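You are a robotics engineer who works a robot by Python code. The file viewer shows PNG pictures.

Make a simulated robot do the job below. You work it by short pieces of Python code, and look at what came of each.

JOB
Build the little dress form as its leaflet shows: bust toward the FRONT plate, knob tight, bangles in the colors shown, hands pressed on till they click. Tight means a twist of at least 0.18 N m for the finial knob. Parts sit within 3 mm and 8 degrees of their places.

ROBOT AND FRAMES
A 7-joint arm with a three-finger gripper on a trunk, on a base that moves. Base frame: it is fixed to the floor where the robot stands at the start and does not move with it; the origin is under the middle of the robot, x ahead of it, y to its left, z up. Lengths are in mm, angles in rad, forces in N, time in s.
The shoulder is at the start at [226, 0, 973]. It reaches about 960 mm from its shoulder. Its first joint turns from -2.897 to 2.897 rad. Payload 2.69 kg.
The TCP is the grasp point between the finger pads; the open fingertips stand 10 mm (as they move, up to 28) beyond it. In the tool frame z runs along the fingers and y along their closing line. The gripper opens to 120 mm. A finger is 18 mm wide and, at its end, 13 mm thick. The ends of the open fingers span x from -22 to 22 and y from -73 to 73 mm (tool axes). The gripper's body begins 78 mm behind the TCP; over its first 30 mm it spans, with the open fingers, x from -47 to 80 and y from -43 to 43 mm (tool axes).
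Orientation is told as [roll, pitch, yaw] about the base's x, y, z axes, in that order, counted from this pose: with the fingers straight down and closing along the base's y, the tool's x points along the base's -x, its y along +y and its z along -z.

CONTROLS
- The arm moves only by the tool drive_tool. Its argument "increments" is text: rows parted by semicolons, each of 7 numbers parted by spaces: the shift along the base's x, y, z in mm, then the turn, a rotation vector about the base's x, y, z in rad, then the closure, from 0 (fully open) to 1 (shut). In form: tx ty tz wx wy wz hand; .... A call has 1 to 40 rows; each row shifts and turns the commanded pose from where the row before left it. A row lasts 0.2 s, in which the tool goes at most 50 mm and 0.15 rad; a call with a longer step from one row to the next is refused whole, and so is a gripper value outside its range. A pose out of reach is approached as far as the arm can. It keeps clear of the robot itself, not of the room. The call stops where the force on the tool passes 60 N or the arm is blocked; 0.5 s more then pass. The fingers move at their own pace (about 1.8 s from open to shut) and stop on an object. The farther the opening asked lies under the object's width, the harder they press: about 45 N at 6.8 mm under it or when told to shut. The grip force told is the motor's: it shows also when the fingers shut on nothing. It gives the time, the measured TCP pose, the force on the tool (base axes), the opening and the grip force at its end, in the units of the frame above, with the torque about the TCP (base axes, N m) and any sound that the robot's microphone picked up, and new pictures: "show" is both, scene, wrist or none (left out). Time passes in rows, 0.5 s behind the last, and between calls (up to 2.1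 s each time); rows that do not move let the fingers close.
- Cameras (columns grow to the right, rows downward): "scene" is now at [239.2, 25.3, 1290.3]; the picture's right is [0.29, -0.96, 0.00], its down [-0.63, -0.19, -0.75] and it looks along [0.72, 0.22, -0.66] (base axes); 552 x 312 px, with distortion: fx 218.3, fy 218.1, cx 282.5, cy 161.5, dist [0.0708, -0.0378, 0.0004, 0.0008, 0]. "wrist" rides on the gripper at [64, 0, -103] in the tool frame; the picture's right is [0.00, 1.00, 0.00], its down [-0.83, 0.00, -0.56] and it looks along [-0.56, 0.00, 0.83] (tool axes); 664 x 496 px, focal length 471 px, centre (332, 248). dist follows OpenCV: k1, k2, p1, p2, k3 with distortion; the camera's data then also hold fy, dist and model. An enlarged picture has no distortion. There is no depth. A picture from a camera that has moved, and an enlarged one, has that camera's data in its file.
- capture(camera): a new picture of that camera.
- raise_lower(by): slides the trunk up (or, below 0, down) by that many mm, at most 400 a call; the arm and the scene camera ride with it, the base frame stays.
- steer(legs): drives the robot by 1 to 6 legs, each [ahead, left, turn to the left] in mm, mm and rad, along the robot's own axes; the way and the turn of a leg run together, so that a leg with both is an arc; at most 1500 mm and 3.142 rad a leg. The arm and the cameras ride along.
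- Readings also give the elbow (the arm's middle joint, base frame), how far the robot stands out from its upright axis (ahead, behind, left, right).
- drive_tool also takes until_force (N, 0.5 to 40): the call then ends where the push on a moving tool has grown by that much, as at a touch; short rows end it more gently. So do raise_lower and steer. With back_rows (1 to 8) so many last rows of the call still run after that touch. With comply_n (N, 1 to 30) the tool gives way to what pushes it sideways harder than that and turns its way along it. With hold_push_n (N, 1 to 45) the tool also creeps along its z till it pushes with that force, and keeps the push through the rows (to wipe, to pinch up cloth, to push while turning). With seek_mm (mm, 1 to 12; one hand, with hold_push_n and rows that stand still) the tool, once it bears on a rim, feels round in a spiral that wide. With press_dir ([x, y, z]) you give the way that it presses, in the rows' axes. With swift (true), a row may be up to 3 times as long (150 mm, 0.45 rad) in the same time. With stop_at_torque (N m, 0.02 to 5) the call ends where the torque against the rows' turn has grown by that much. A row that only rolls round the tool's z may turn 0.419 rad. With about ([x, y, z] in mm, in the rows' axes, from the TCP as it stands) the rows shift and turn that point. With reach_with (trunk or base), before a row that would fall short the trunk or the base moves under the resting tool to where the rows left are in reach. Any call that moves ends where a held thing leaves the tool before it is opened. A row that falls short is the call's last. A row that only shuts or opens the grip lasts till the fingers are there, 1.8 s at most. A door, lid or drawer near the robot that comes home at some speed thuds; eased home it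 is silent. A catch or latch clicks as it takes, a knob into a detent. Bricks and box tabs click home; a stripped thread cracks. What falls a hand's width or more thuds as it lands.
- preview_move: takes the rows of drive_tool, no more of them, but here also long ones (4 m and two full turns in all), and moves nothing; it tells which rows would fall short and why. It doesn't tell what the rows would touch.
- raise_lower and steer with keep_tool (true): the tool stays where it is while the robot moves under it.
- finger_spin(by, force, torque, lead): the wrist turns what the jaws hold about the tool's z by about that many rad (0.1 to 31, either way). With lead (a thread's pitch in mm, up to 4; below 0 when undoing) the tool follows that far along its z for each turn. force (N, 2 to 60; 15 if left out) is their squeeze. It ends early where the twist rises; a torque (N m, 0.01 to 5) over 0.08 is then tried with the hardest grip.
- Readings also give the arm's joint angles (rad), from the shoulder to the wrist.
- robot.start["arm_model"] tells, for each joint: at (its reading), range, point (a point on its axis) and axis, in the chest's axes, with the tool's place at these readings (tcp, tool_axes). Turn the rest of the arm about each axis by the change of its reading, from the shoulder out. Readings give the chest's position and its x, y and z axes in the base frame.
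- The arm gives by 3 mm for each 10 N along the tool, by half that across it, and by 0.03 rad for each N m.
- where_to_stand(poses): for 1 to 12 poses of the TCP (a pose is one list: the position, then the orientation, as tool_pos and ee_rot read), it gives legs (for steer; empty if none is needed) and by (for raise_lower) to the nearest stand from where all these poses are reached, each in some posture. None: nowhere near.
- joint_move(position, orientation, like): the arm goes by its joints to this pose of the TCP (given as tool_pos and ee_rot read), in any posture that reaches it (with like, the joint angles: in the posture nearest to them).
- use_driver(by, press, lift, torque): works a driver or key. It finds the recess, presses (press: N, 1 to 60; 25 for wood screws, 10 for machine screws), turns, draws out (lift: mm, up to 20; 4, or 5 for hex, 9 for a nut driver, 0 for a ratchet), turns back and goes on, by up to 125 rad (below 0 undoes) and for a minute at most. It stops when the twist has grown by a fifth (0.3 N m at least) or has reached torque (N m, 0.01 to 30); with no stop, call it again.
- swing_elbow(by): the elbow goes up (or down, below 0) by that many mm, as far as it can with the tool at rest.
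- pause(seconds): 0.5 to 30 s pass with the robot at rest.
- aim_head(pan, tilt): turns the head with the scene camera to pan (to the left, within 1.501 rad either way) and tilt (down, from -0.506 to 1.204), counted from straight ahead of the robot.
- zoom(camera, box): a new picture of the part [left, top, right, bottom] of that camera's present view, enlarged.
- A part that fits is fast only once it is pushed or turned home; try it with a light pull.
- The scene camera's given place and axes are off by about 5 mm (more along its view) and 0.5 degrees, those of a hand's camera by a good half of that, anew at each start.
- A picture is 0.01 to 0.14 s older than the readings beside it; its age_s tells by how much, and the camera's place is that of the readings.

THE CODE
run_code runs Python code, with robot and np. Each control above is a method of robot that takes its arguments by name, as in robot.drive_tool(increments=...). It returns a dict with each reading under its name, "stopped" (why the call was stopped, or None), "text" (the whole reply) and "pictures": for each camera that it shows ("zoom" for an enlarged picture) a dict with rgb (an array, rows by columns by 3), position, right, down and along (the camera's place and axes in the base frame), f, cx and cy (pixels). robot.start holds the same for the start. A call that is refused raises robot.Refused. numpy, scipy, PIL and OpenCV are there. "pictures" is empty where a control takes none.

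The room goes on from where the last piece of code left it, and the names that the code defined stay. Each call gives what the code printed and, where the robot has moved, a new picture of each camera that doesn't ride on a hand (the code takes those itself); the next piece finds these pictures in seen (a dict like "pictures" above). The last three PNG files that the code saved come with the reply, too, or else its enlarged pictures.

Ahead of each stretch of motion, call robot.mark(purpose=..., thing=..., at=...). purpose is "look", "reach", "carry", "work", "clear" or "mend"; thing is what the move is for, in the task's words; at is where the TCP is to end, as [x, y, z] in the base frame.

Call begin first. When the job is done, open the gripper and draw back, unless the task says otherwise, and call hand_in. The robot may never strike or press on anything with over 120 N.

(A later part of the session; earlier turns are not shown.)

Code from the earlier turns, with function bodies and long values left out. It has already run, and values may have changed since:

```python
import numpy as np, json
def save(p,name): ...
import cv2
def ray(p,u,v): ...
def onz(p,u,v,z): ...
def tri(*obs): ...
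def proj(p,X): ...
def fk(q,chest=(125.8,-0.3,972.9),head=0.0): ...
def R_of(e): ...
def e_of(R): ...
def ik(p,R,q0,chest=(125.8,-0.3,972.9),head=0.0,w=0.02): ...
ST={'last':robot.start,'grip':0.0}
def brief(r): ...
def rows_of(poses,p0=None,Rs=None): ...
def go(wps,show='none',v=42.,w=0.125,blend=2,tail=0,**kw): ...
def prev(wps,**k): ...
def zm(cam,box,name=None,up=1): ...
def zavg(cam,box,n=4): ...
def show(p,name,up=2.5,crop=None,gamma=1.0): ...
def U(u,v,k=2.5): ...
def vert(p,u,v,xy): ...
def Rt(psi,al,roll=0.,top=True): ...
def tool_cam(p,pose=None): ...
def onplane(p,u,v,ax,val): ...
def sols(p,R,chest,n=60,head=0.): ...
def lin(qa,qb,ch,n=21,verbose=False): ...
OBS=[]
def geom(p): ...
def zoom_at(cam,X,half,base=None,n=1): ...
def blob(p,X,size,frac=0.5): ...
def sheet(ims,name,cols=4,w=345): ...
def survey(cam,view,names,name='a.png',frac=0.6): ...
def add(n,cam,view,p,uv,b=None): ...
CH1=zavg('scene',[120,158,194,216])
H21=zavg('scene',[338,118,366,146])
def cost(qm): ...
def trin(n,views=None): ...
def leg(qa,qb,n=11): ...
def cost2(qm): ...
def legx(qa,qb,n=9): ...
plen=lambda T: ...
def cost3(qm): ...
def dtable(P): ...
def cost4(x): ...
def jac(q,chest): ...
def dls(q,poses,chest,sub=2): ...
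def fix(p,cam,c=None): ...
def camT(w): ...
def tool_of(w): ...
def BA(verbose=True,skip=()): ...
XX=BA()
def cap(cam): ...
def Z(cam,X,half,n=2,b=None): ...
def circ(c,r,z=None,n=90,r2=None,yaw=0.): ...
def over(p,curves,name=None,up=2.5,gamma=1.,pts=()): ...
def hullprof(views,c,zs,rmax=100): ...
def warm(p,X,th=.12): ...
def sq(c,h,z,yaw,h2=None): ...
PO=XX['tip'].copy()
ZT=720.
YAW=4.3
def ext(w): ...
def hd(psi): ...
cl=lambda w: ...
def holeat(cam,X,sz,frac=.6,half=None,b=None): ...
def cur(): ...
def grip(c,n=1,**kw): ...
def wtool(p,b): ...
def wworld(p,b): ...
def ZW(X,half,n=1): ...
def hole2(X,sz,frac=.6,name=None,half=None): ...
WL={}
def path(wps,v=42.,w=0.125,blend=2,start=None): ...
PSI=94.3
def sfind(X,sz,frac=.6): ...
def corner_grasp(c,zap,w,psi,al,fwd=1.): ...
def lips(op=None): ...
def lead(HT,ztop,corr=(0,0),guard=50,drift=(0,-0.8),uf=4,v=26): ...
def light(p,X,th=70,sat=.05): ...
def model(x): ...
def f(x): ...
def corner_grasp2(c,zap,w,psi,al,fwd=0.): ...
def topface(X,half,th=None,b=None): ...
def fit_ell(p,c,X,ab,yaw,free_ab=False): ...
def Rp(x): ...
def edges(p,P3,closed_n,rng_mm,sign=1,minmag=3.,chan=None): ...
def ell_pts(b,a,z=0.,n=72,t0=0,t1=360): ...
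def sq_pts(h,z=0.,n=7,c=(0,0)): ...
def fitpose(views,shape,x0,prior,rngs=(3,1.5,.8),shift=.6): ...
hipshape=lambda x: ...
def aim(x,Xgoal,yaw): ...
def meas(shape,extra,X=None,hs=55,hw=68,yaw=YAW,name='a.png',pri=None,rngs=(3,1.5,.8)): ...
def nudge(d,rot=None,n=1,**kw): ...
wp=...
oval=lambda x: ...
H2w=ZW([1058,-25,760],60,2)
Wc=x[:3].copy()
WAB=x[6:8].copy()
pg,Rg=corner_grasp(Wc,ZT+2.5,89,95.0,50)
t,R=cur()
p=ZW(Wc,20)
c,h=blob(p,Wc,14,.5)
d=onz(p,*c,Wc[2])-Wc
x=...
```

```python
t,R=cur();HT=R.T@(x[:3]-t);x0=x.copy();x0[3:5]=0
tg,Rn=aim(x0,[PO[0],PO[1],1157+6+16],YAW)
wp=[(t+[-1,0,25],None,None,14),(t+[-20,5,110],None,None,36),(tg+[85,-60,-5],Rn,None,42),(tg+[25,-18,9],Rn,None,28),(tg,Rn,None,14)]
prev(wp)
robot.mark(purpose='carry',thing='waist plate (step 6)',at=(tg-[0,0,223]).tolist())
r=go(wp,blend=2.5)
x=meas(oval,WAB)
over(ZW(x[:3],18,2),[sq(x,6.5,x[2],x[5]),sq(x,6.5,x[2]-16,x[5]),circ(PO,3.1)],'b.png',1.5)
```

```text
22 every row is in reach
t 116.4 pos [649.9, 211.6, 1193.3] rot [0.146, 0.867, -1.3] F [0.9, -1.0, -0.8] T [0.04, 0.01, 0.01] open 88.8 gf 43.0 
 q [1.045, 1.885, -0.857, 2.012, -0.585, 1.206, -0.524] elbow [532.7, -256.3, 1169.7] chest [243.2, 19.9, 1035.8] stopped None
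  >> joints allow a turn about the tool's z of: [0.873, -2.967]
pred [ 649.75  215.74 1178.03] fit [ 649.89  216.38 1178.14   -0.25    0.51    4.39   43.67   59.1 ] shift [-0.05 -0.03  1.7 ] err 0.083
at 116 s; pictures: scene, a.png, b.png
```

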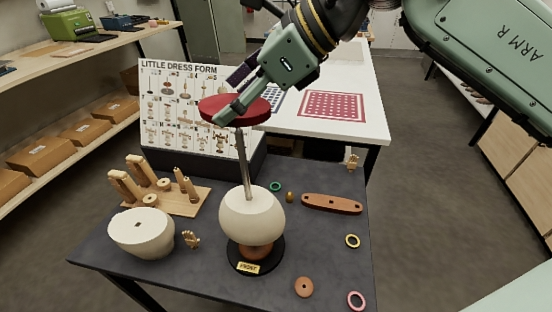

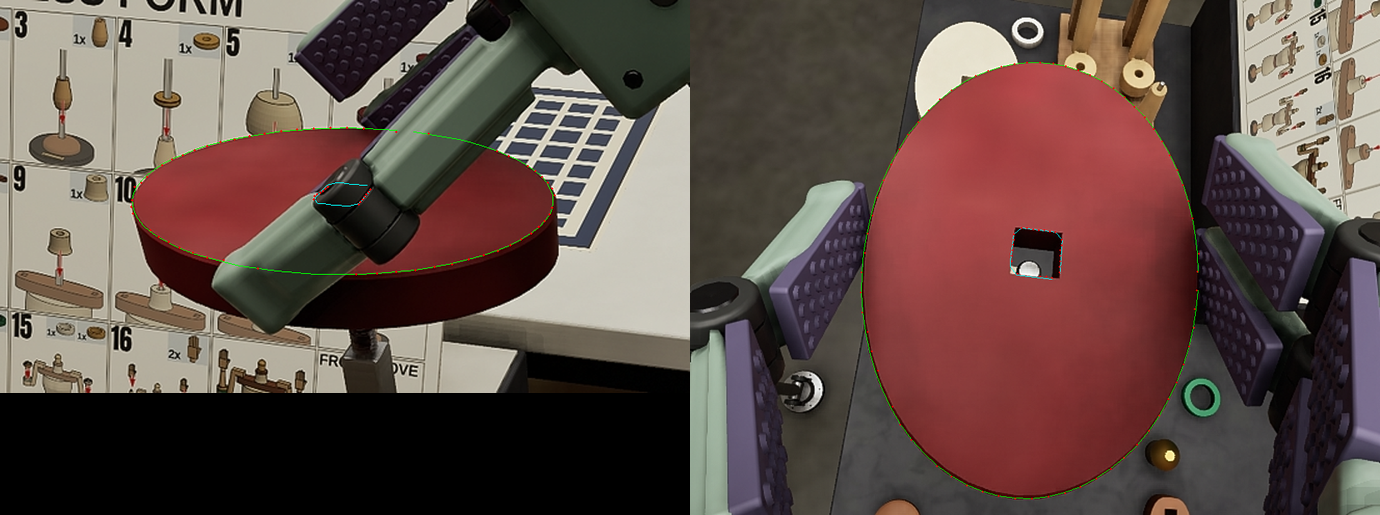

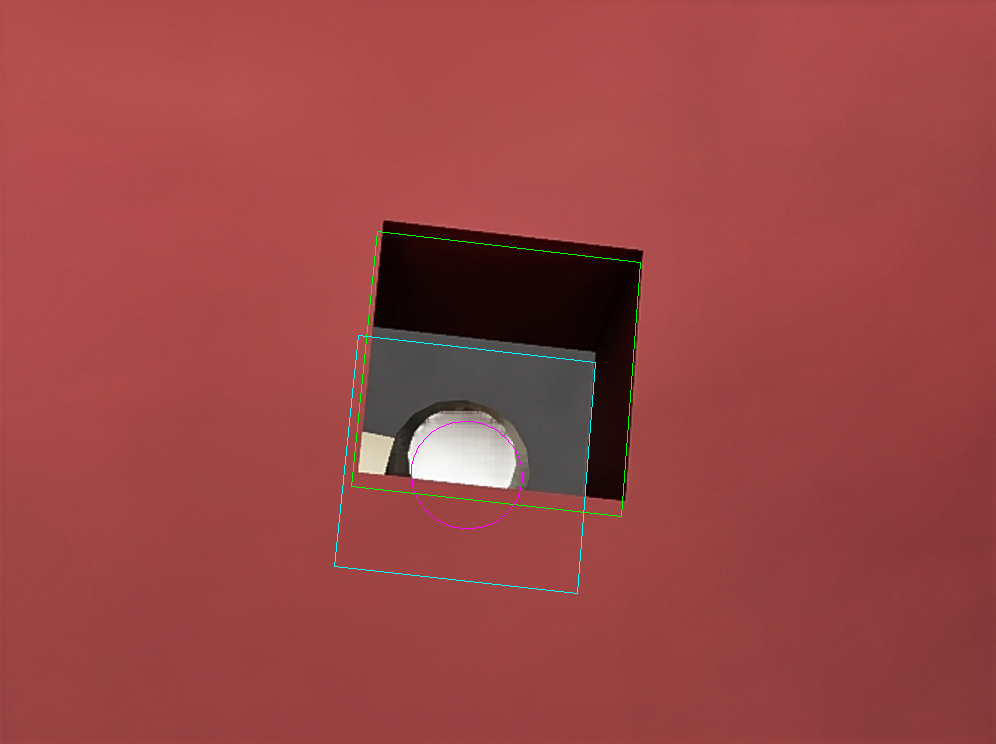

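```python
t,R=cur();HT=R.T@(x[:3]-t);d=np.array([0.1,0.9,0])
r=go([(t+d+[0,0,-3],None,None,3),(t+d+[0,0,-33],None,None,5)],blend=1,until_force=4)
x=meas(oval,WAB,name=None)
over(ZW(x[:3],18,2),[sq(x,6.5,x[2],x[5]),sq(x,6.5,x[2]-16,x[5]),circ(PO,3.1),sq(PO,6,1126.5,YAW)],'b.png',1.5,gamma=.6)
```

```text
t 118.7 pos [649.9, 212.4, 1159.0] rot [0.146, 0.867, -1.3] F [1.2, 0.9, 0.4] T [0.02, -0.01, 0.02] open 88.8 gf 42.9 
 q [1.068, 1.848, -0.911, 2.089, -0.618, 1.148, -0.543] elbow [532.8, -265.7, 1154.0] chest [241.4, 20.2, 1036.8] stopped None
  >> joints allow a turn about the tool's z of: [0.873, -2.967]
pred [ 650.77  217.25 1144.35] fit [ 650.97  218.18 1144.28   -0.04    0.39    5.16   43.67   58.98] shift [-0.11 -0.63  1.33] err 0.076
at 119 s; pictures: scene, b.png
```

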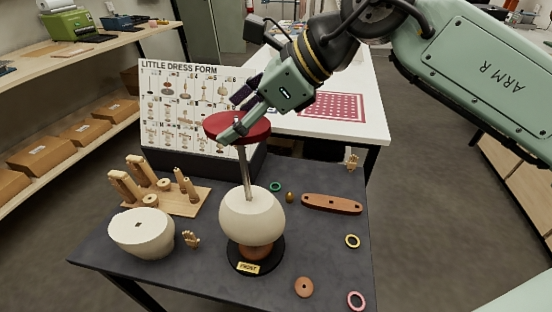

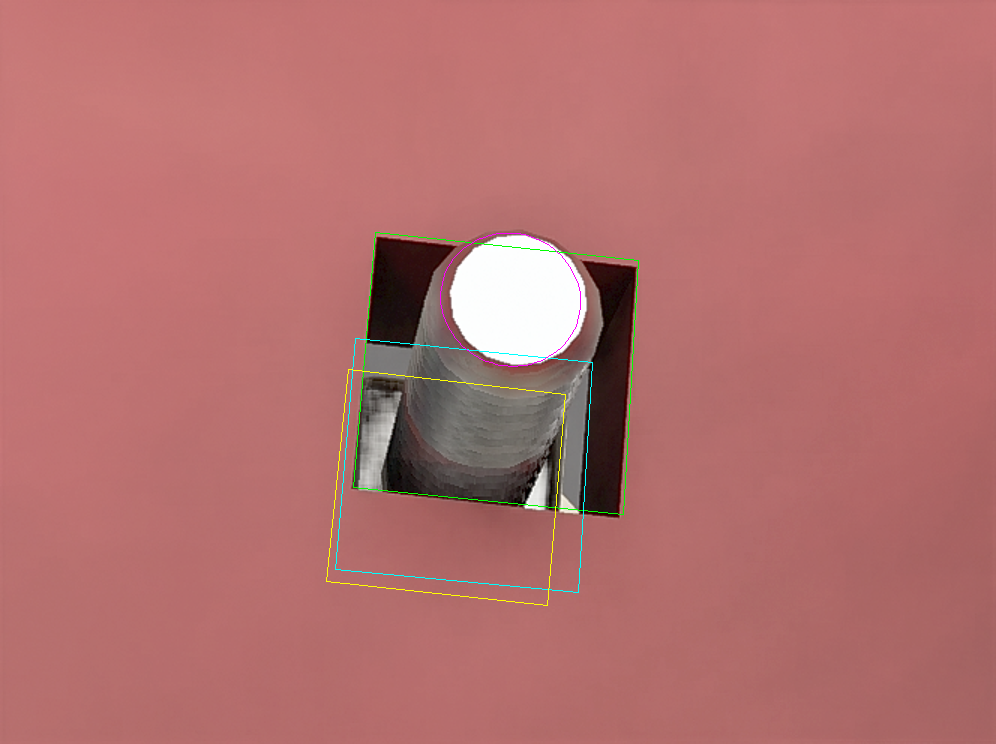

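```python
t,R=cur();HT=R.T@(x[:3]-t);d=np.array([-0.45,-0.8,0])
r=go([(t+d+[0,0,-.5],None,None,1),(t+d+[0,0,-5],None,None,2),(t+d+[0,0,-22],None,None,5)],blend=.3,until_force=5)
if not r['stopped']:
    r=lead(HT,956,guard=0,drift=(0,0),v=22,uf=5)
x=meas(oval,WAB)
```

```text
t 120.5 pos [647.3, 212.2, 1138.2] rot [0.146, 0.867, -1.3] F [-0.7, -0.1, -0.8] T [0.0, 0.0, 0.0] open 88.8 gf 43.2 
 q [1.08, 1.819, -0.942, 2.138, -0.648, 1.119, -0.548] elbow [528.3, -271.7, 1145.3] chest [241.5, 20.2, 1036.8] stopped None
  >> joints allow a turn about the tool's z of: [1.047, -2.967]
t 122.9 pos [649.7, 213.2, 976.1] rot [0.146, 0.867, -1.3] F [0.7, -0.4, 0.0] T [-0.01, 0.0, 0.01] open 88.8 gf 43.1 
 q [1.152, 1.655, -1.3, 2.374, -0.923, 0.902, -0.642] elbow [518.1, -292.8, 1073.6] chest [241.9, 19.9, 1033.7] stopped None
  >> joints allow a turn about the tool's z of: [1.745, -2.618]
t 124.5 pos [649.8, 212.5, 970.4] rot [0.149, 0.868, -1.3] F [-0.6, 0.8, 0.6] T [0.09, -0.05, 0.01] open 88.8 gf 43.6 
 q [1.157, 1.646, -1.314, 2.379, -0.937, 0.895, -0.649] elbow [514.8, -294.3, 1073.0] chest [241.9, 19.9, 1033.7] stopped stopped in row 6: the force on the tool changed by as much as was asked; the commanded pose now lies on the row's line, as far along as the tool got
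  >> joints allow a turn about the tool's z of: [1.745, -2.618]
  >> stopped in row 6: the force on the tool changed by as much as was asked; the commanded pose now lies on the row's line, as far along as the tool got
top at [650.56 218.27 955.82]
pred [650.56 218.27 955.82] fit [650.24 216.9  956.96  -0.31   0.13   4.17  43.47  58.98] shift [0.03 0.35 1.13] err 0.068
at 125 s; pictures: scene, a.png
```

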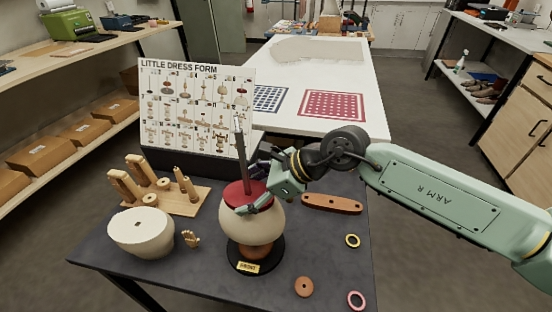

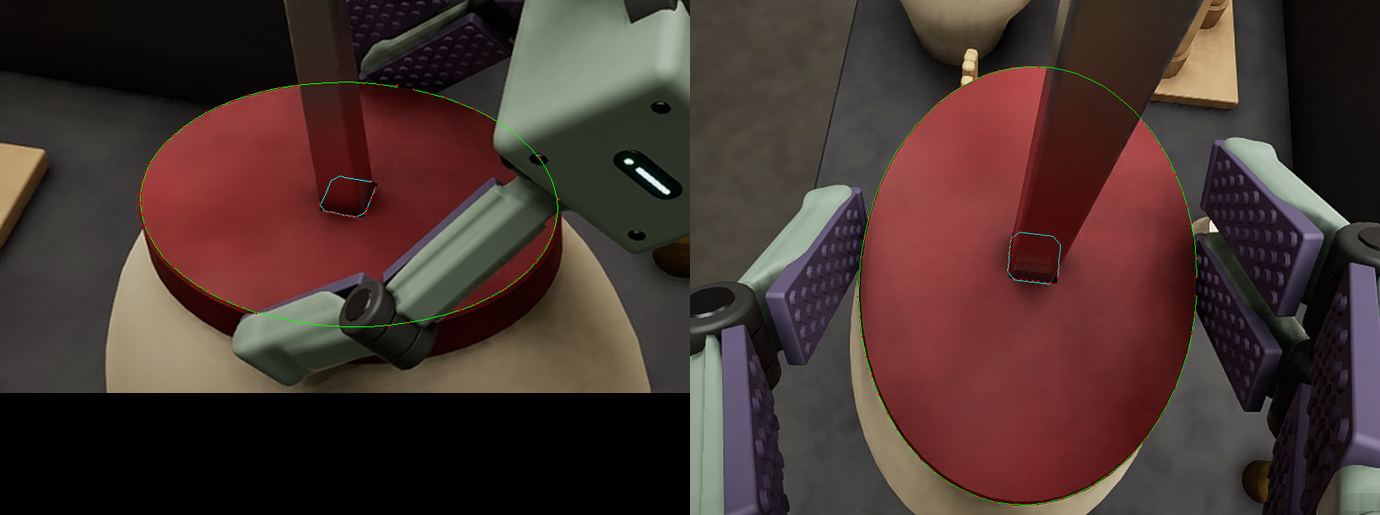

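```python
Cc=XX['chest'].copy()
C3=Z('scene',Cc-[0,0,45],100,3);c1=fix(CH1,'scene');c1['cam']='scene'
top=lambda x:[(*ell_pts(x[6],x[7]),1,None),(*sq_pts(6.45),-1,None)]
x,sh,e,ims=fitpose([C3,c1],top,[*Cc,0,0,4.1,54,74],[3,3,2,.1,.1,3,6,6],rngs=(6,4,2,1));print(x,e);sheet(ims,'a.png',2,690)
Cx=x.copy()
over(C3,[circ(x,x[6],x[2],r2=x[7],yaw=x[5]),circ(x,x[6],x[2]-20,r2=x[7],yaw=x[5]),circ(x,43,720,r2=58,yaw=x[5])],'b.png',gamma=.8)
over(WL['left'],[circ(x,x[6],x[2],r2=x[7],yaw=x[5]),circ(x,x[6]+6,x[2]-15,r2=x[7],yaw=x[5])],'c.png',1.5)
```

```text
[568.48 506.45 834.09  -0.01  -0.     3.99  54.19  76.11] 0.11506885936552647
at 125 s; pictures: a.png, b.png, c.png
```

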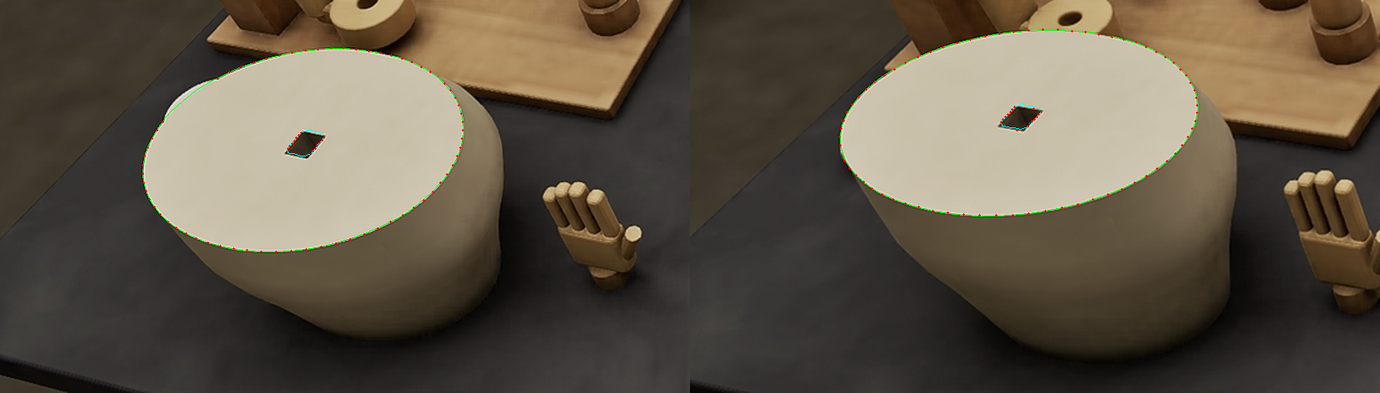

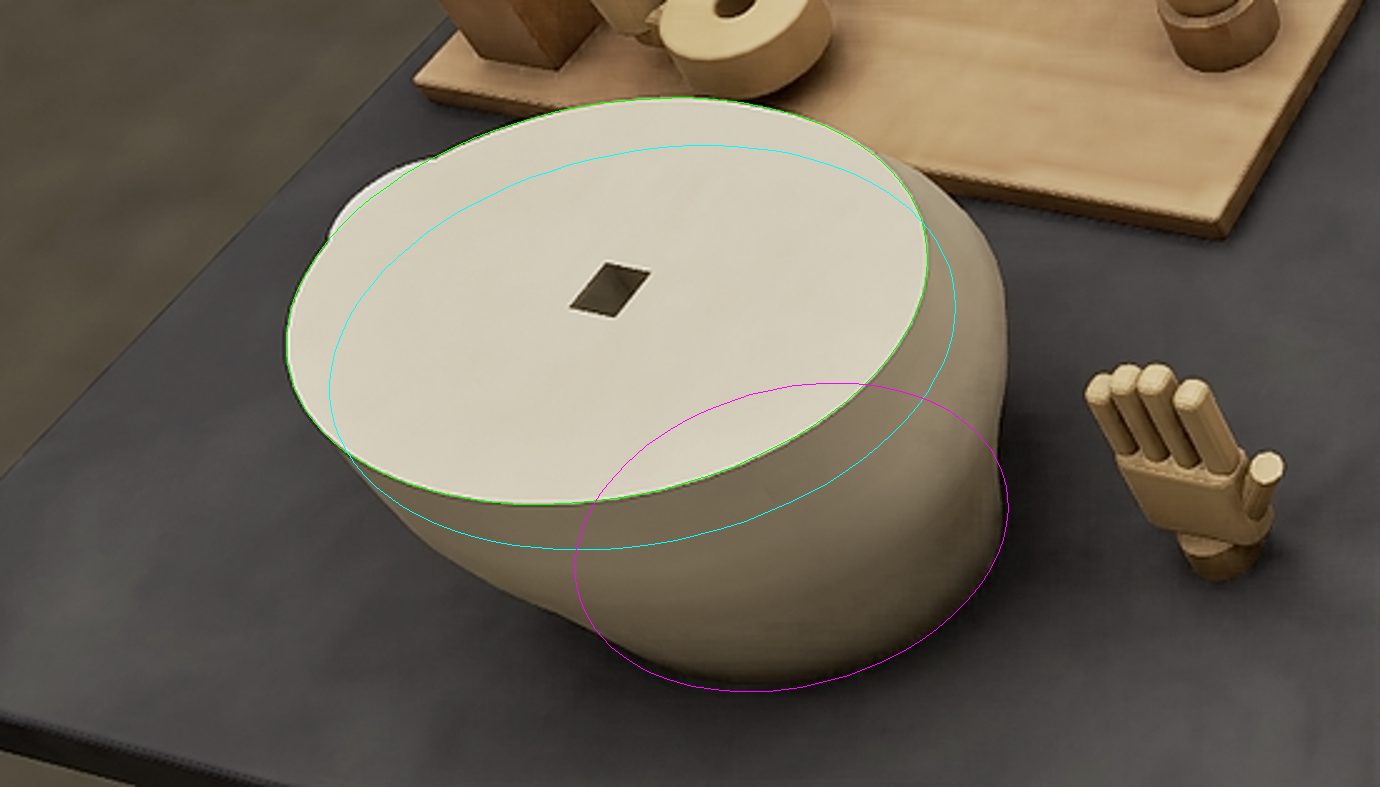

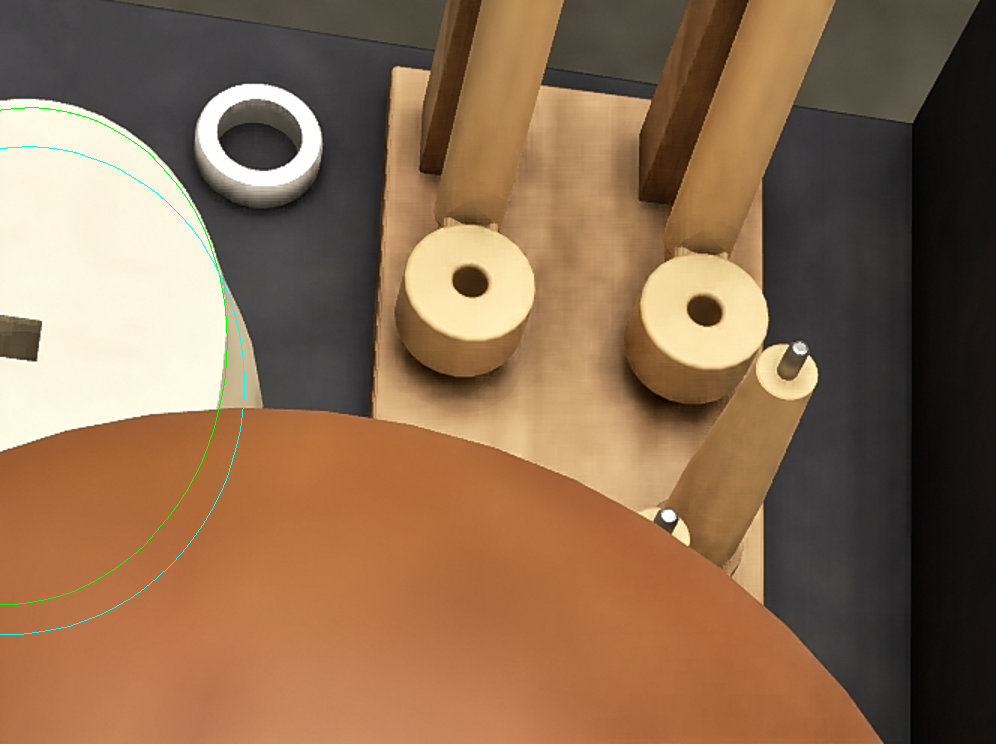

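```python
def state():
    l=ST['last'];return np.array(l['joint angles']),np.array(l['chest position'])
def simpath(wps,q,chest,start,every=3,**k):
    ps=path(wps,start=start,**k);out=dls(q,ps,chest)
    for i,((q_,e),p) in enumerate(zip(out,ps)):
        if i%every==0 or i==len(ps)-1:
            P=fk(q_,chest)[2];print(i,q_,round(e,1),'tcp',np.round(p[0]),'elb',np.round(P[3]),'wr',np.round(P[5]))
    return out[-1][0],ps[-1]
q,ch=state();t,R=cur()
W1=[(t-30*hd(PSI)+[0,0,25],None,None,18),(t-100*hd(PSI)+[0,0,45],None,None,34),([620,20,1020],Rt(80,40),None,36)]
q1,e1=simpath(W1,q,ch,(t,R,0))
mv=np.array([-210,450,0.])
W2=[([520,470,1010],Rt(35,35),0),([565,520,985],Rt(-25,35),0),([562,590,915],Rt(-86,35),0)]
q2,e2=simpath(W2,q1,ch+mv,(e1[0]+mv,e1[1],0))
W3=[([567,512,838],Rt(-86,35),0)]
q3,e3=simpath(W3,q2,ch+mv,(e2[0],e2[1],0))
W4=[([562,520,930],Rt(-86,35),0),([540,580,1120],Rt(4,35),0),([440,660,1300],Rt(94,35),0)]
q4,e4=simpath(W4,q3,ch+mv,(e3[0],e3[1],0))
```

```text
0 [ 1.17  1.64 -1.31  2.37 -0.93  0.91 -0.66] 0.1 tcp [650. 209. 973.] elb [ 514. -296. 1069.] wr [ 664.   28. 1124.]
3 [ 1.27  1.6  -1.21  2.33 -0.82  1.06 -0.74] 0.0 tcp [ 654.  161. 1001.] elb [ 480. -314. 1058.] wr [ 668.  -19. 1152.]
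6 [ 1.51  1.6  -1.11  2.33 -0.73  1.23 -0.74] 0.2 tcp [ 642.   74. 1017.] elb [ 395. -337. 1061.] wr [ 637.  -96. 1180.]
9 [ 1.71  1.66 -1.05  2.37 -0.71  1.3  -0.64] 0.1 tcp [ 620.   20. 1020.] elb [ 323. -338. 1082.] wr [ 594. -129. 1200.]
0 [ 1.71  1.67 -1.05  2.37 -0.72  1.28 -0.62] 0.1 tcp [ 415.  470. 1020.] elb [ 112.  113. 1086.] wr [ 384.  322. 1200.]
3 [ 1.73  1.82 -1.09  2.39 -0.84  1.07 -0.33] 0.0 tcp [ 460.  470. 1015.] elb [ 108.  125. 1140.] wr [ 388.  345. 1202.]
6 [ 1.72  2.09 -1.15  2.39 -0.98  0.84  0.09] 0.0 tcp [ 510.  470. 1011.] elb [ 119.  162. 1224.] wr [ 404.  384. 1202.]
9 [ 1.55  2.11 -1.15  2.43 -1.34  0.94  0.8 ] 0.0 tcp [ 533.  484. 1003.] elb [ 170.  169. 1231.] wr [ 404.  443. 1196.]
12 [ 1.29  2.12 -1.2   2.41 -1.55  1.22  1.38] 0.0 tcp [548. 502. 994.] elb [ 247.  190. 1232.] wr [ 414.  508. 1187.]
15 [ 1.01  2.16 -1.33  2.31 -1.59  1.46  1.82] 0.0 tcp [563. 519. 985.] elb [ 318.  239. 1241.] wr [ 439.  574. 1177.]
18 [ 0.73  2.15 -1.5   2.18 -1.54  1.67  2.22] 0.0 tcp [564. 542. 963.] elb [ 378.  296. 1234.] wr [ 468.  637. 1155.]
21 [ 0.51  2.14 -1.66  2.01 -1.42  1.78  2.56] 0.0 tcp [563. 566. 939.] elb [ 416.  351. 1224.] wr [ 507.  689. 1131.]
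24 [ 0.36  2.08 -1.77  1.84 -1.3   1.85  2.82] 0.0 tcp [562. 588. 917.] elb [ 441.  389. 1203.] wr [ 548.  722. 1110.]
25 [ 0.35  2.07 -1.78  1.82 -1.29  1.85  2.85] 0.1 tcp [562. 590. 915.] elb [ 444.  393. 1200.] wr [ 553.  725. 1108.]
0 [ 0.37  2.07 -1.79  1.84 -1.3   1.84  2.85] 0.1 tcp [562. 583. 908.] elb [ 443.  387. 1198.] wr [ 553.  717. 1101.]
3 [ 0.5   2.   -1.88  1.95 -1.44  1.73  2.84] 0.0 tcp [567. 519. 845.] elb [ 439.  341. 1175.] wr [ 557.  654. 1038.]
4 [ 0.51  2.   -1.89  1.96 -1.45  1.72  2.83] 0.1 tcp [567. 512. 838.] elb [ 438.  336. 1173.] wr [ 557.  647. 1031.]
0 [ 0.52  2.01 -1.87  1.96 -1.44  1.73  2.83] 0.2 tcp [566. 513. 849.] elb [ 435.  336. 1179.] wr [ 557.  648. 1042.]
3 [ 0.58  2.15 -1.7   1.96 -1.33  1.81  2.69] 0.0 tcp [561. 523. 940.] elb [ 406.  334. 1227.] wr [ 539.  657. 1133.]
6 [ 0.67  2.15 -1.49  2.08 -1.42  1.82  2.41] 0.0 tcp [556. 537. 985.] elb [ 388.  311. 1234.] wr [ 488.  654. 1178.]
9 [ 0.79  2.15 -1.28  2.16 -1.47  1.77  2.07] 0.0 tcp [ 550.  551. 1029.] elb [ 364.  284. 1240.] wr [ 445.  636. 1222.]
12 [ 0.89  2.09 -1.08  2.19 -1.48  1.72  1.7 ] 0.0 tcp [ 545.  565. 1074.] elb [ 348.  254. 1227.] wr [ 417.  607. 1267.]
15 [ 0.92  2.   -0.91  2.16 -1.44  1.68  1.31] 0.0 tcp [ 539.  580. 1118.] elb [ 346.  232. 1202.] wr [ 404.  572. 1311.]
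18 [ 0.9   1.92 -0.76  2.1  -1.34  1.68  0.96] 0.0 tcp [ 518.  598. 1160.] elb [ 356.  227. 1180.] wr [ 394.  543. 1353.]
21 [ 0.82  1.87 -0.65  1.99 -1.21  1.71  0.63] 0.0 tcp [ 494.  617. 1202.] elb [ 377.  240. 1168.] wr [ 399.  521. 1395.]
24 [ 0.69  1.87 -0.58  1.83 -1.08  1.78  0.33] 0.0 tcp [ 471.  635. 1244.] elb [ 402.  270. 1168.] wr [ 416.  512. 1437.]
27 [ 0.54  1.91 -0.53  1.63 -0.96  1.87  0.07] 0.0 tcp [ 448.  654. 1286.] elb [ 424.  315. 1181.] wr [ 441.  519. 1479.]
29 [ 0.49  1.93 -0.52  1.56 -0.93  1.91 -0.02] 0.1 tcp [ 440.  660. 1300.] elb [ 429.  332. 1187.] wr [ 449.  525. 1493.]
at 125 s; pictures: none, as the robot has not moved
```

```python
t,R=cur()
robot.mark(purpose='clear',thing='waist plate (step 6)',at=[635,-90,1020])
r=grip(0.)
W1=[(t-25*hd(PSI)+[0,0,22],None,None,18),(t-100*hd(PSI)+[0,0,42],None,None,34),([635,-90,1020],Rt(65,35),None,42)]
r=go(W1)
over(Z('scene',[PO[0],PO[1],900],130),[circ(PO,43.7,956,r2=59,yaw=YAW)],'a.png',2)
robot.mark(purpose='reach',thing='chest (step 7)',at=[567,512,838])
r=brief(robot.steer(legs=[[-200,510,0]]));print(r['robot x, y, heading'])
```

```text
t 125.9 pos [648.6, 212.5, 971.6] rot [0.149, 0.868, -1.3] F [-0.5, 0.4, -0.2] T [0.01, 0.0, 0.02] open 119.8 gf 0.2 
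 q [1.159, 1.646, -1.314, 2.382, -0.935, 0.895, -0.648] elbow [516.7, -296.5, 1066.4] chest [241.9, 19.9, 1033.7] stopped None
  >> mean force: [0.12, 0.19, 0.03]
  >> joints allow a turn about the tool's z of: [1.745, -2.618]
t 128.8 pos [634.8, -90.6, 1018.7] rot [-0.003, 0.61, -2.013] F [0.1, 0.2, -0.7] T [0.06, 0.01, 0.01] open 119.8 gf 0.0 
 q [1.89, 1.663, -1.073, 2.246, -0.792, 1.408, -0.656] elbow [261.9, -328.0, 1082.8] chest [241.7, 20.5, 1036.5] stopped None
  >> joints allow a turn about the tool's z of: [0.873, -2.618]
t 133.1 pos [432.7, 423.2, 1018.7] rot [-0.004, 0.609, -2.006] F [0.1, 0.3, 0.6] T [0.0, 0.01, -0.02] open 119.8 gf 0.1 
 q [1.89, 1.663, -1.073, 2.248, -0.792, 1.408, -0.656] elbow [59.4, 180.4, 1085.2] chest [39.0, 532.1, 1036.7] stopped None
[-86.3, 533.2, 0.005]
at 133 s; pictures: scene, a.png
```

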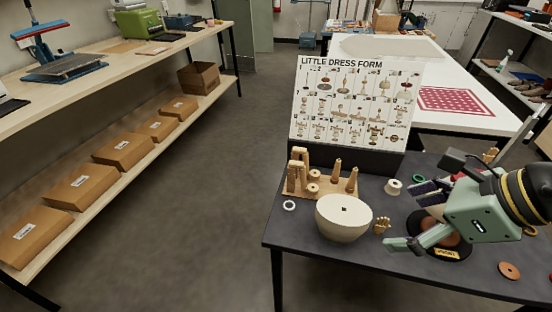

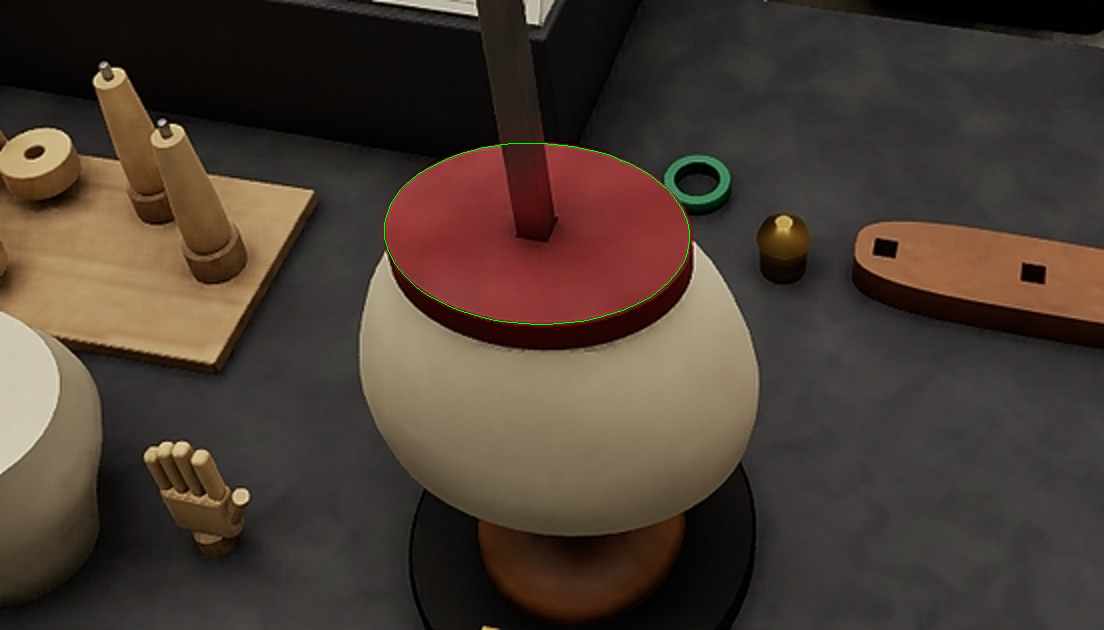

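```python
s4=cap('scene');s4f=fix(s4,'scene')
for n,sz in(('chest',14),('neck',18),('cap',10)):
    p,c,h=holeat('scene',XX[n],sz);print(n,onz(p,*c,XX[n][2])-XX[n])
    OBS.append(dict(name=n,cam='scene',view='s4',p=p['raw'],uv=c,hull=h,base=geom(s4),pose=None))
RK4=Z('scene',[740,590,790],115,3);show(RK4,'a.png')
C4=Z('scene',Cc-[0,0,45],85,3);over(C4,[circ(Cx,Cx[6],Cx[2],r2=Cx[7],yaw=Cx[5])],'b.png')
T4=Z('scene',PO-[0,0,15],25,3);H14=Z('scene',[592,390,765],55,3);WH4=Z('scene',[620,650,730],35,3)
sheet([over(T4,[circ(PO,3.1),sq(PO,6,1126.5,YAW)],up=1.5),over(H14,[],up=1.5),over(WH4,[],up=1.5),over(cap('wrist'),[],up=1)],'c.png',2,690)
UA4=Z('scene',[715,660,810],70,3)
```

```text
chest [-0.24  0.17  0.  ]
neck [-0.29  0.06  0.  ]
cap [-0.24  0.27  0.  ]
at 133 s; pictures: a.png, b.png, c.png
```

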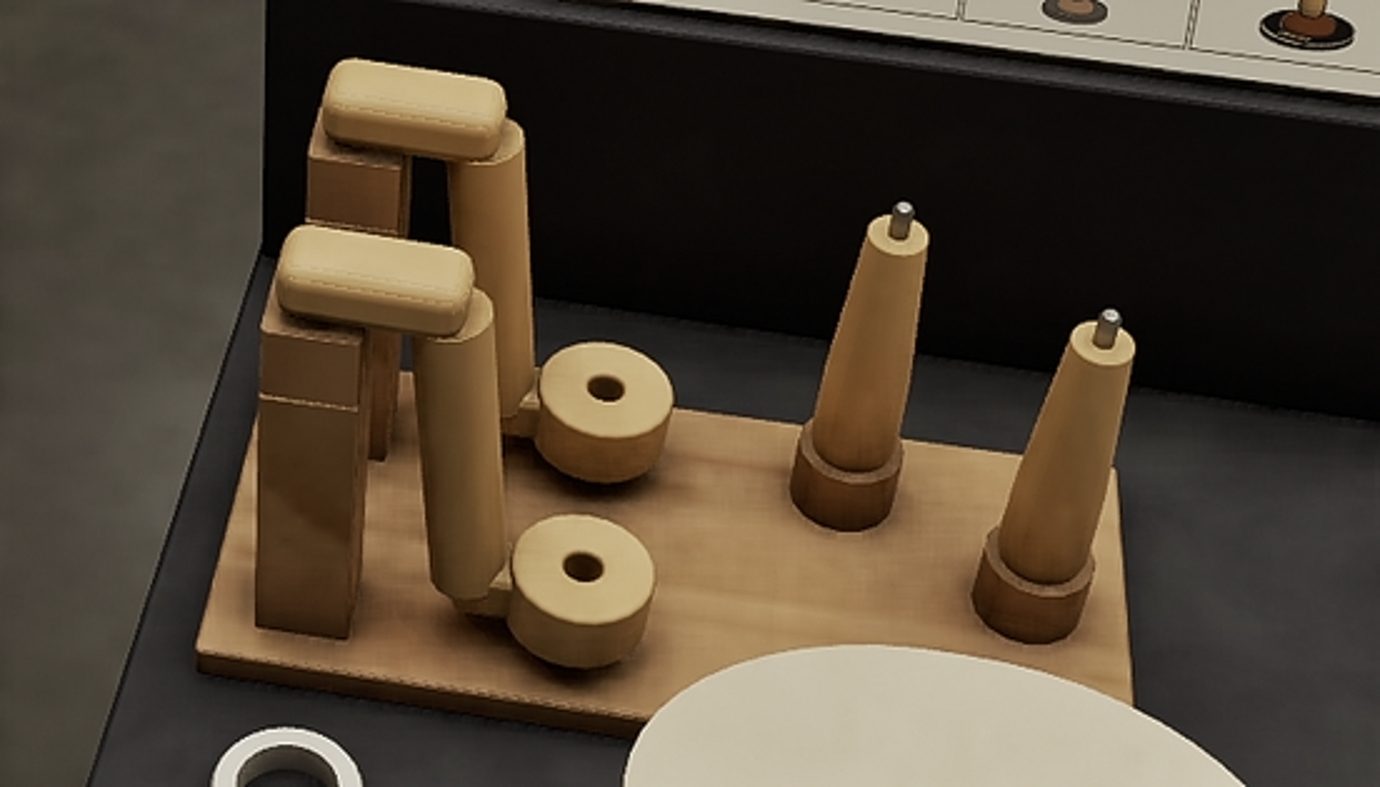

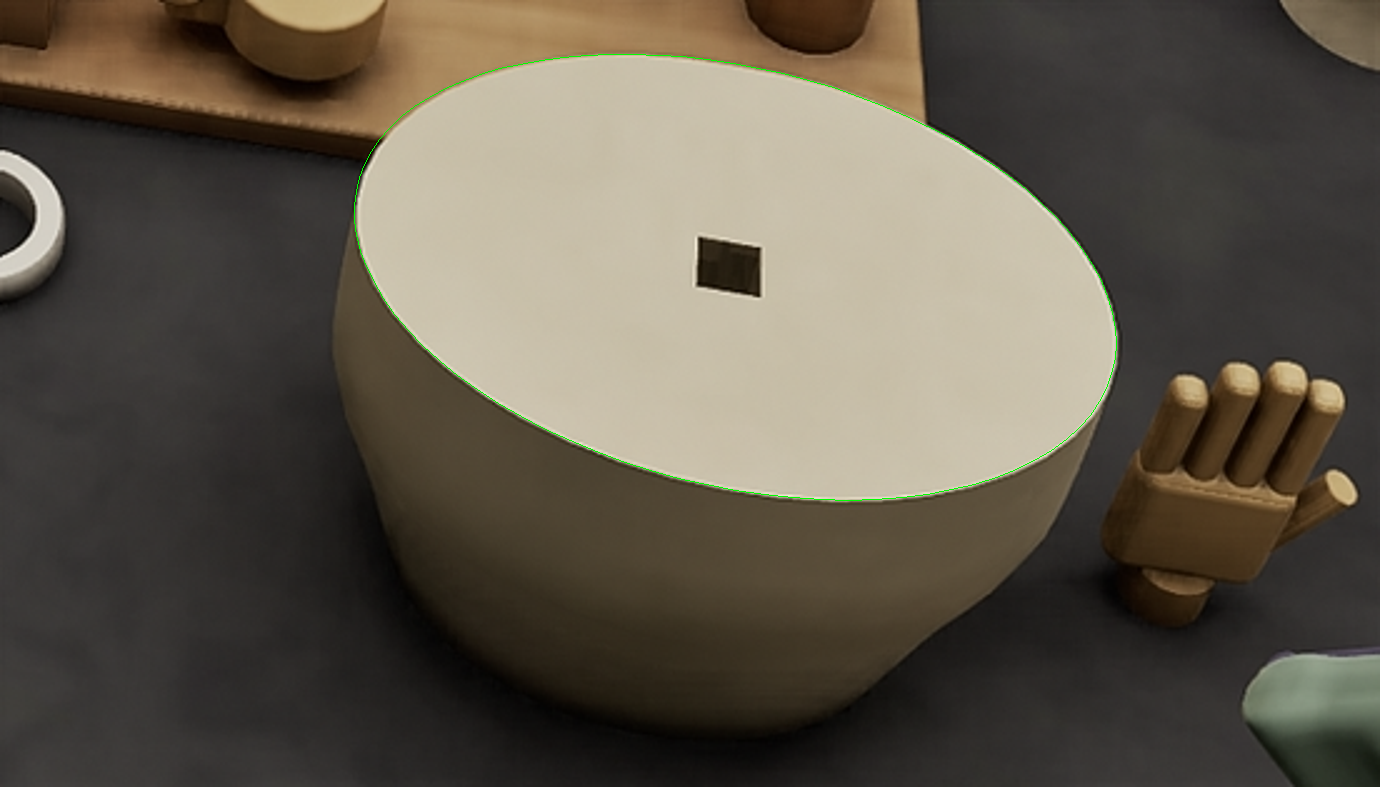

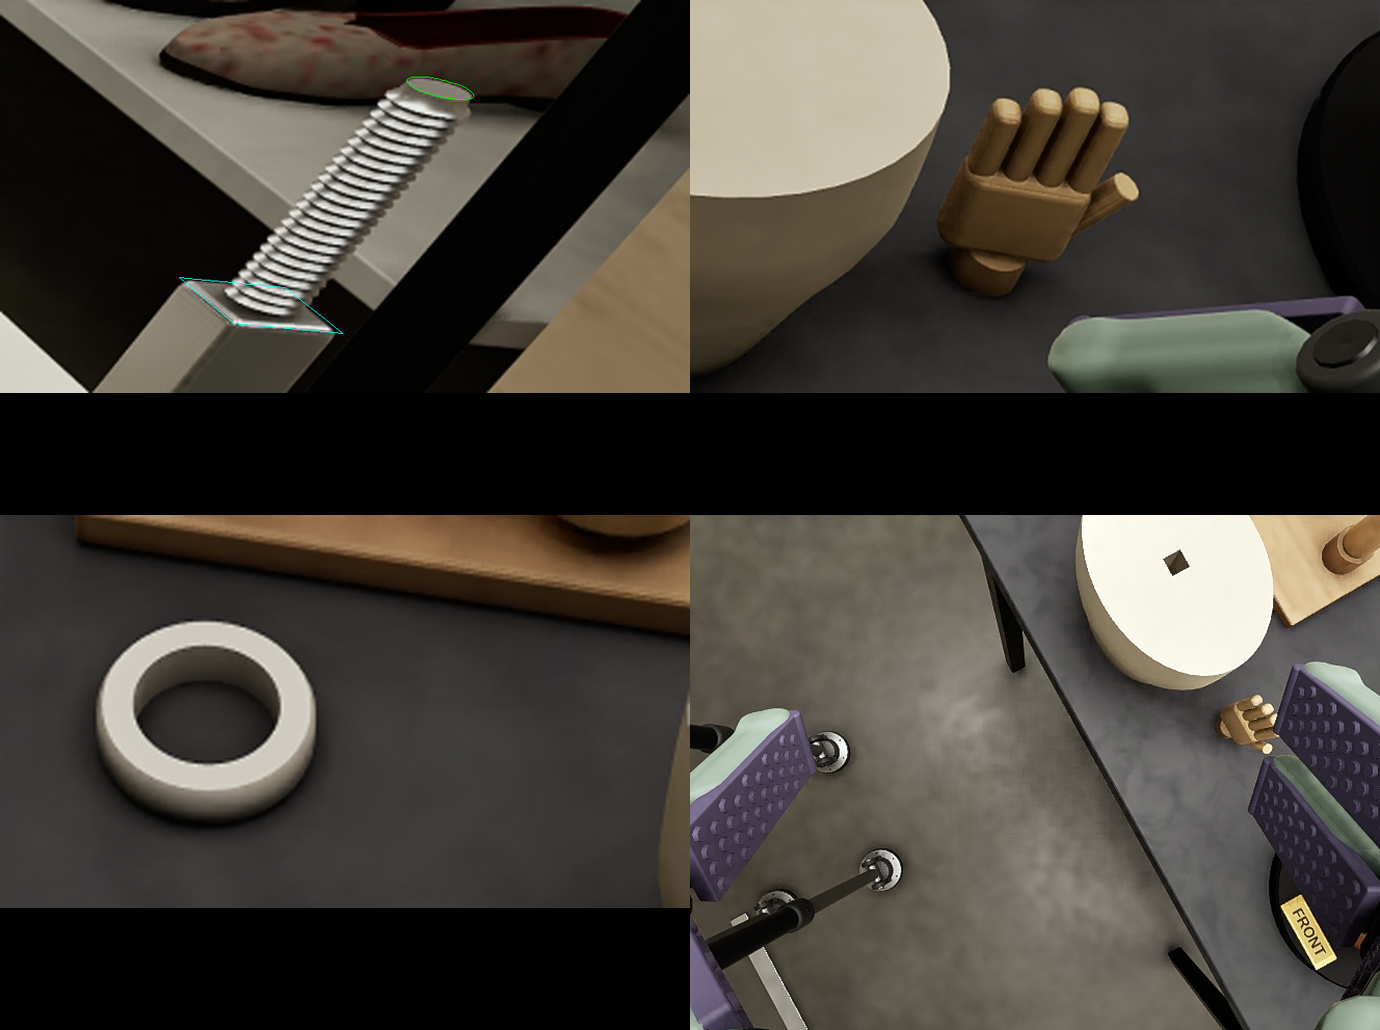

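```python
q,ch=state();t,R=cur()
W2=[([530,480,1005],Rt(15,35),0),([562,545,965],Rt(-40,35),0),([563,575,900],Rt(-86,35),0)]
q2,e2=simpath(W2,q,ch,(t,R,0),every=6,w=.14);prev(W2,w=.14)
r=go(W2,w=.14)
CW=ZW(Cc-[0,-10,20],100,3);over(CW,[circ(Cx,Cx[6],Cx[2],r2=Cx[7],yaw=Cx[5])],'a.png',2)
show(cap('wrist'),'b.png',1.5)
```

```text
0 [ 1.89  1.67 -1.08  2.26 -0.81  1.38 -0.62] 0.1 tcp [ 437.  425. 1018.] elb [  57.  184. 1091.] wr [ 376.  305. 1211.]
6 [ 1.83  2.15 -1.15  2.43 -1.17  0.81  0.48] 0.0 tcp [ 524.  477. 1005.] elb [  95.  241. 1246.] wr [ 395.  437. 1198.]
12 [ 1.13  2.16 -1.34  2.38 -1.6   1.45  1.88] 0.1 tcp [556. 534. 972.] elb [ 295.  280. 1243.] wr [ 440.  602. 1165.]
18 [ 0.62  2.11 -1.73  2.04 -1.4   1.76  2.69] 0.0 tcp [563. 570. 911.] elb [ 414.  381. 1217.] wr [ 535.  702. 1104.]
20 [ 0.56  2.08 -1.77  1.98 -1.36  1.78  2.8 ] 0.1 tcp [563. 575. 900.] elb [ 425.  392. 1207.] wr [ 554.  710. 1093.]
21 every row is in reach
t 138.3 pos [563.0, 572.6, 901.2] rot [0.001, 0.614, 1.637] F [0.1, -0.2, 0.0] T [0.03, -0.01, 0.02] open 119.8 gf 0.1 
 q [0.588, 1.976, -1.684, 1.981, -1.422, 1.902, 2.826] elbow [434.8, 375.4, 1174.9] chest [40.3, 530.5, 1034.2] stopped None
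  >> joints allow a turn about the tool's z of: [0.175, -5.76]
at 138 s; pictures: scene, a.png, b.png
```

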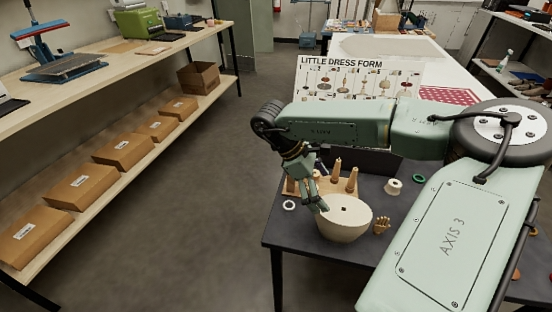

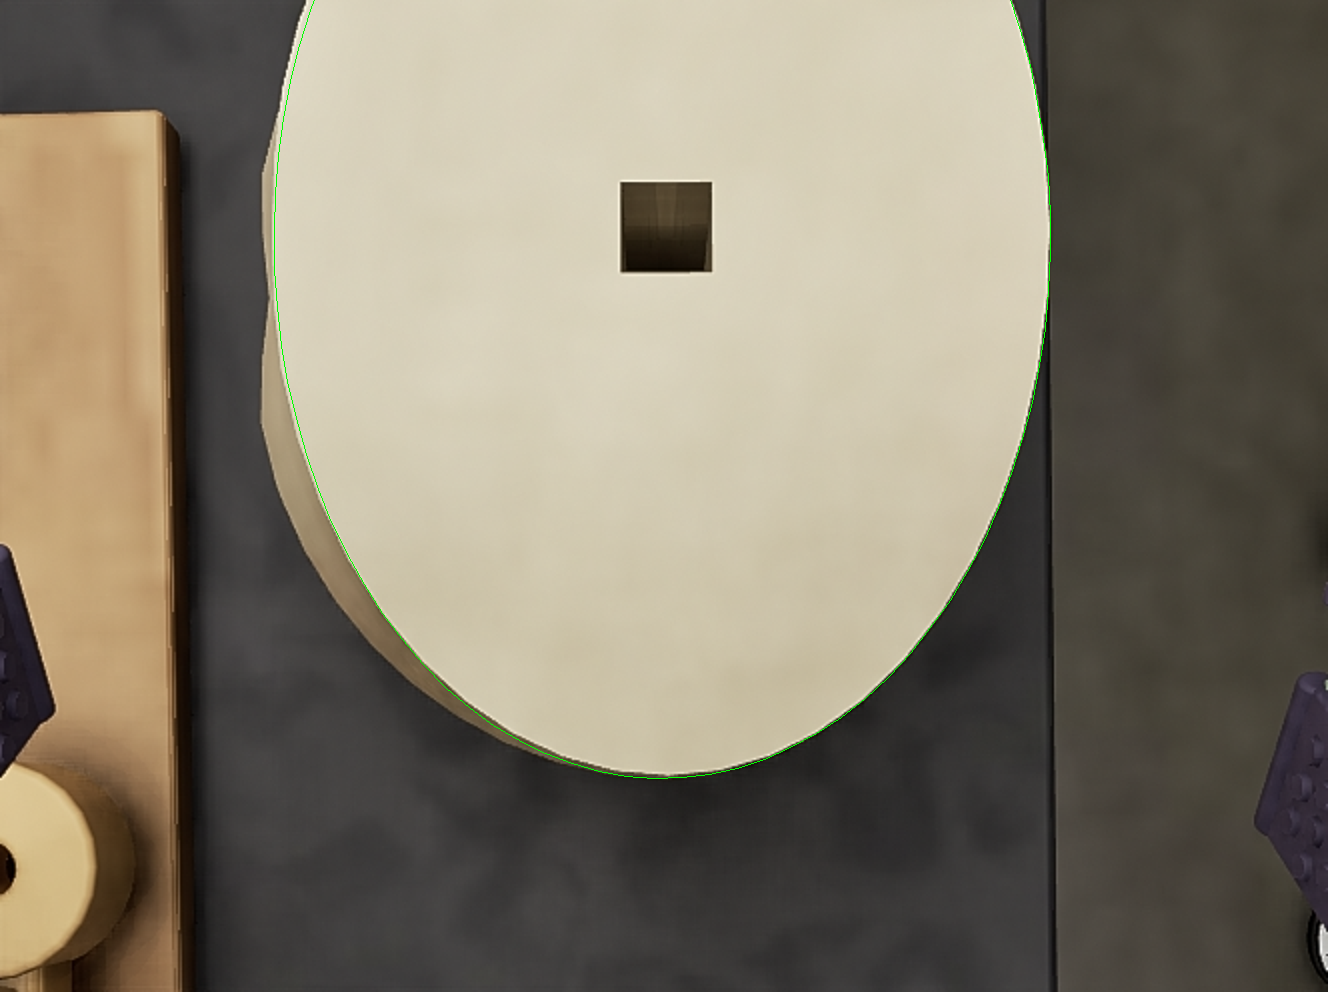

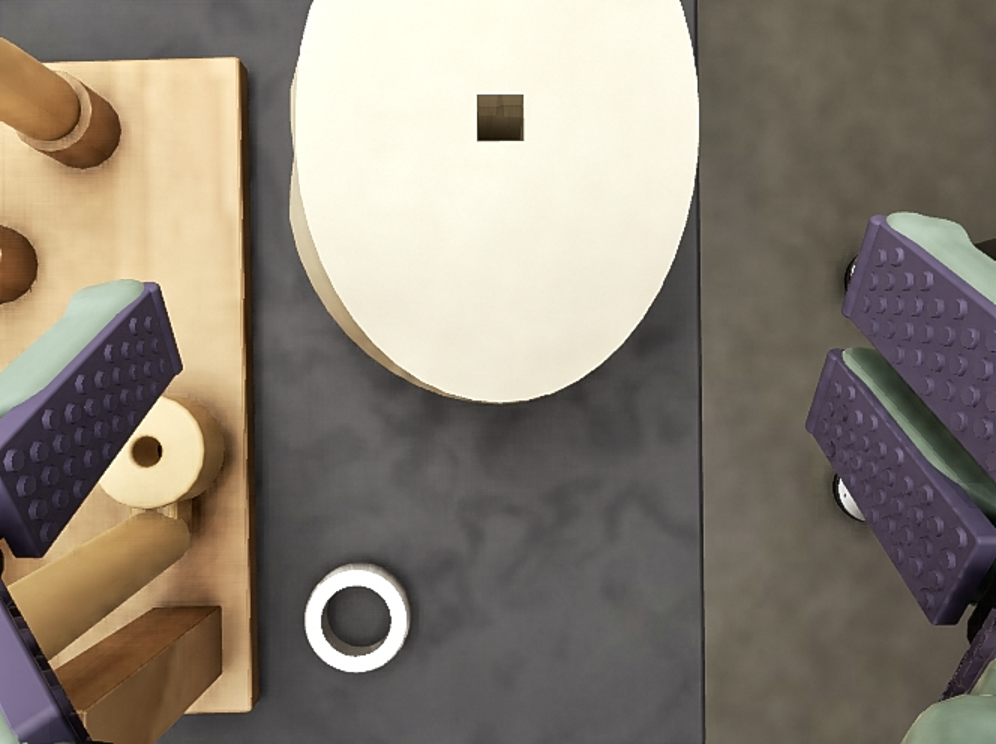

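```python
P,res,A_,B_=hole2(Cc,14);print(P,res,cv2.minAreaRect(np.array([onz(B_[0],*h,P[2])[:2] for h in B_[2]],np.float32)))
WHw=ZW([612,668,733],40,2)
Cc=np.array([P[0],P[1],834.5]);Rg=Rt(-86,35,-2.5)
pg=Cc+58.3*hd(4)+[0,0,-9.5]-Rg@np.array([-9,-57.05,ext(111)-.7]);print(pg)
robot.mark(purpose='reach',thing='chest (step 7)',at=pg.tolist())
r=go([(pg+[0,14,32],Rg,None,28),(pg+[0,0,14],Rg,None,14)])
t,R=cur();P,res,A_,B_=hole2(Cc,14);d=onz(B_[0],*B_[1],834.5+.8)-Cc;d[2]=0;print(P,res,d,t-pg)
show(cap('wrist'),'a.png',1.5)
if np.abs(d).max()<2.5:
    r=go([(pg+.8*d,Rg,None,4)],blend=.5,until_force=4)
    if not r['stopped']: r=grip(cl(98),2)
    chshape=lambda x:[(ell_pts(x[6],x[7])[0]+[x[8],0,0],ell_pts(x[6],x[7])[1],1,None),(*sq_pts(6.45),-1,None)]
    x=meas(chshape,[54.5,76,.8],X=Cc,hs=70,hw=85,yaw=4.,pri=[1,1,1],name='b.png')
```

```text
[567.82 505.86 833.71] [0.3, 0.3] ((567.9200439453125, 505.5370178222656), (12.8333158493042, 12.870528221130371), 4.148451805114746)
[569.64 504.22 842.49]
t 139.8 pos [569.4, 505.3, 855.1] rot [0.022, 0.608, 1.691] F [0.3, 0.5, -0.4] T [0.02, 0.01, -0.02] open 119.8 gf 0.1 
 q [0.745, 1.934, -1.765, 2.053, -1.567, 1.803, 2.7] elbow [414.8, 328.3, 1156.6] chest [40.3, 530.4, 1034.3] stopped None
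  >> joints allow a turn about the tool's z of: [0.175, -5.585]
[566.07 490.25 894.44] [18.5, 18.5] [-0.71  0.97  0.  ] [-0.67  0.45 12.68]
t 141.0 pos [571.1, 506.1, 841.9] rot [0.033, 0.61, 1.697] F [1.1, -0.8, -0.4] T [-0.01, 0.03, -0.01] open 119.8 gf 0.1 
 q [0.731, 1.915, -1.792, 2.046, -1.581, 1.794, 2.709] elbow [416.6, 330.3, 1148.3] chest [40.3, 530.5, 1034.2] stopped None
  >> joints allow a turn about the tool's z of: [0.175, -5.585]
t 142.2 pos [570.9, 506.3, 842.1] rot [0.034, 0.611, 1.702] F [0.1, 1.1, 0.2] T [0.03, 0.04, 0.01] open 110.6 gf 44.5 
 q [0.731, 1.915, -1.791, 2.046, -1.581, 1.794, 2.707] elbow [416.6, 330.3, 1148.3] chest [40.3, 530.5, 1034.3] stopped None
  >> mean force: [-0.27, -0.12, 0.48]
  >> joints allow a turn about the tool's z of: [0.175, -5.585]
pose mismatch [570.9 506.3 842.1] [566.95 503.93 841.29]
pred [567.82 505.86 834.5 ] fit [567.86 506.32 833.52   0.11  -0.07   4.39  54.31  76.04   0.88] shift [0.03 0.42 0.43] err 0.108
at 142 s; pictures: scene, a.png, b.png
```

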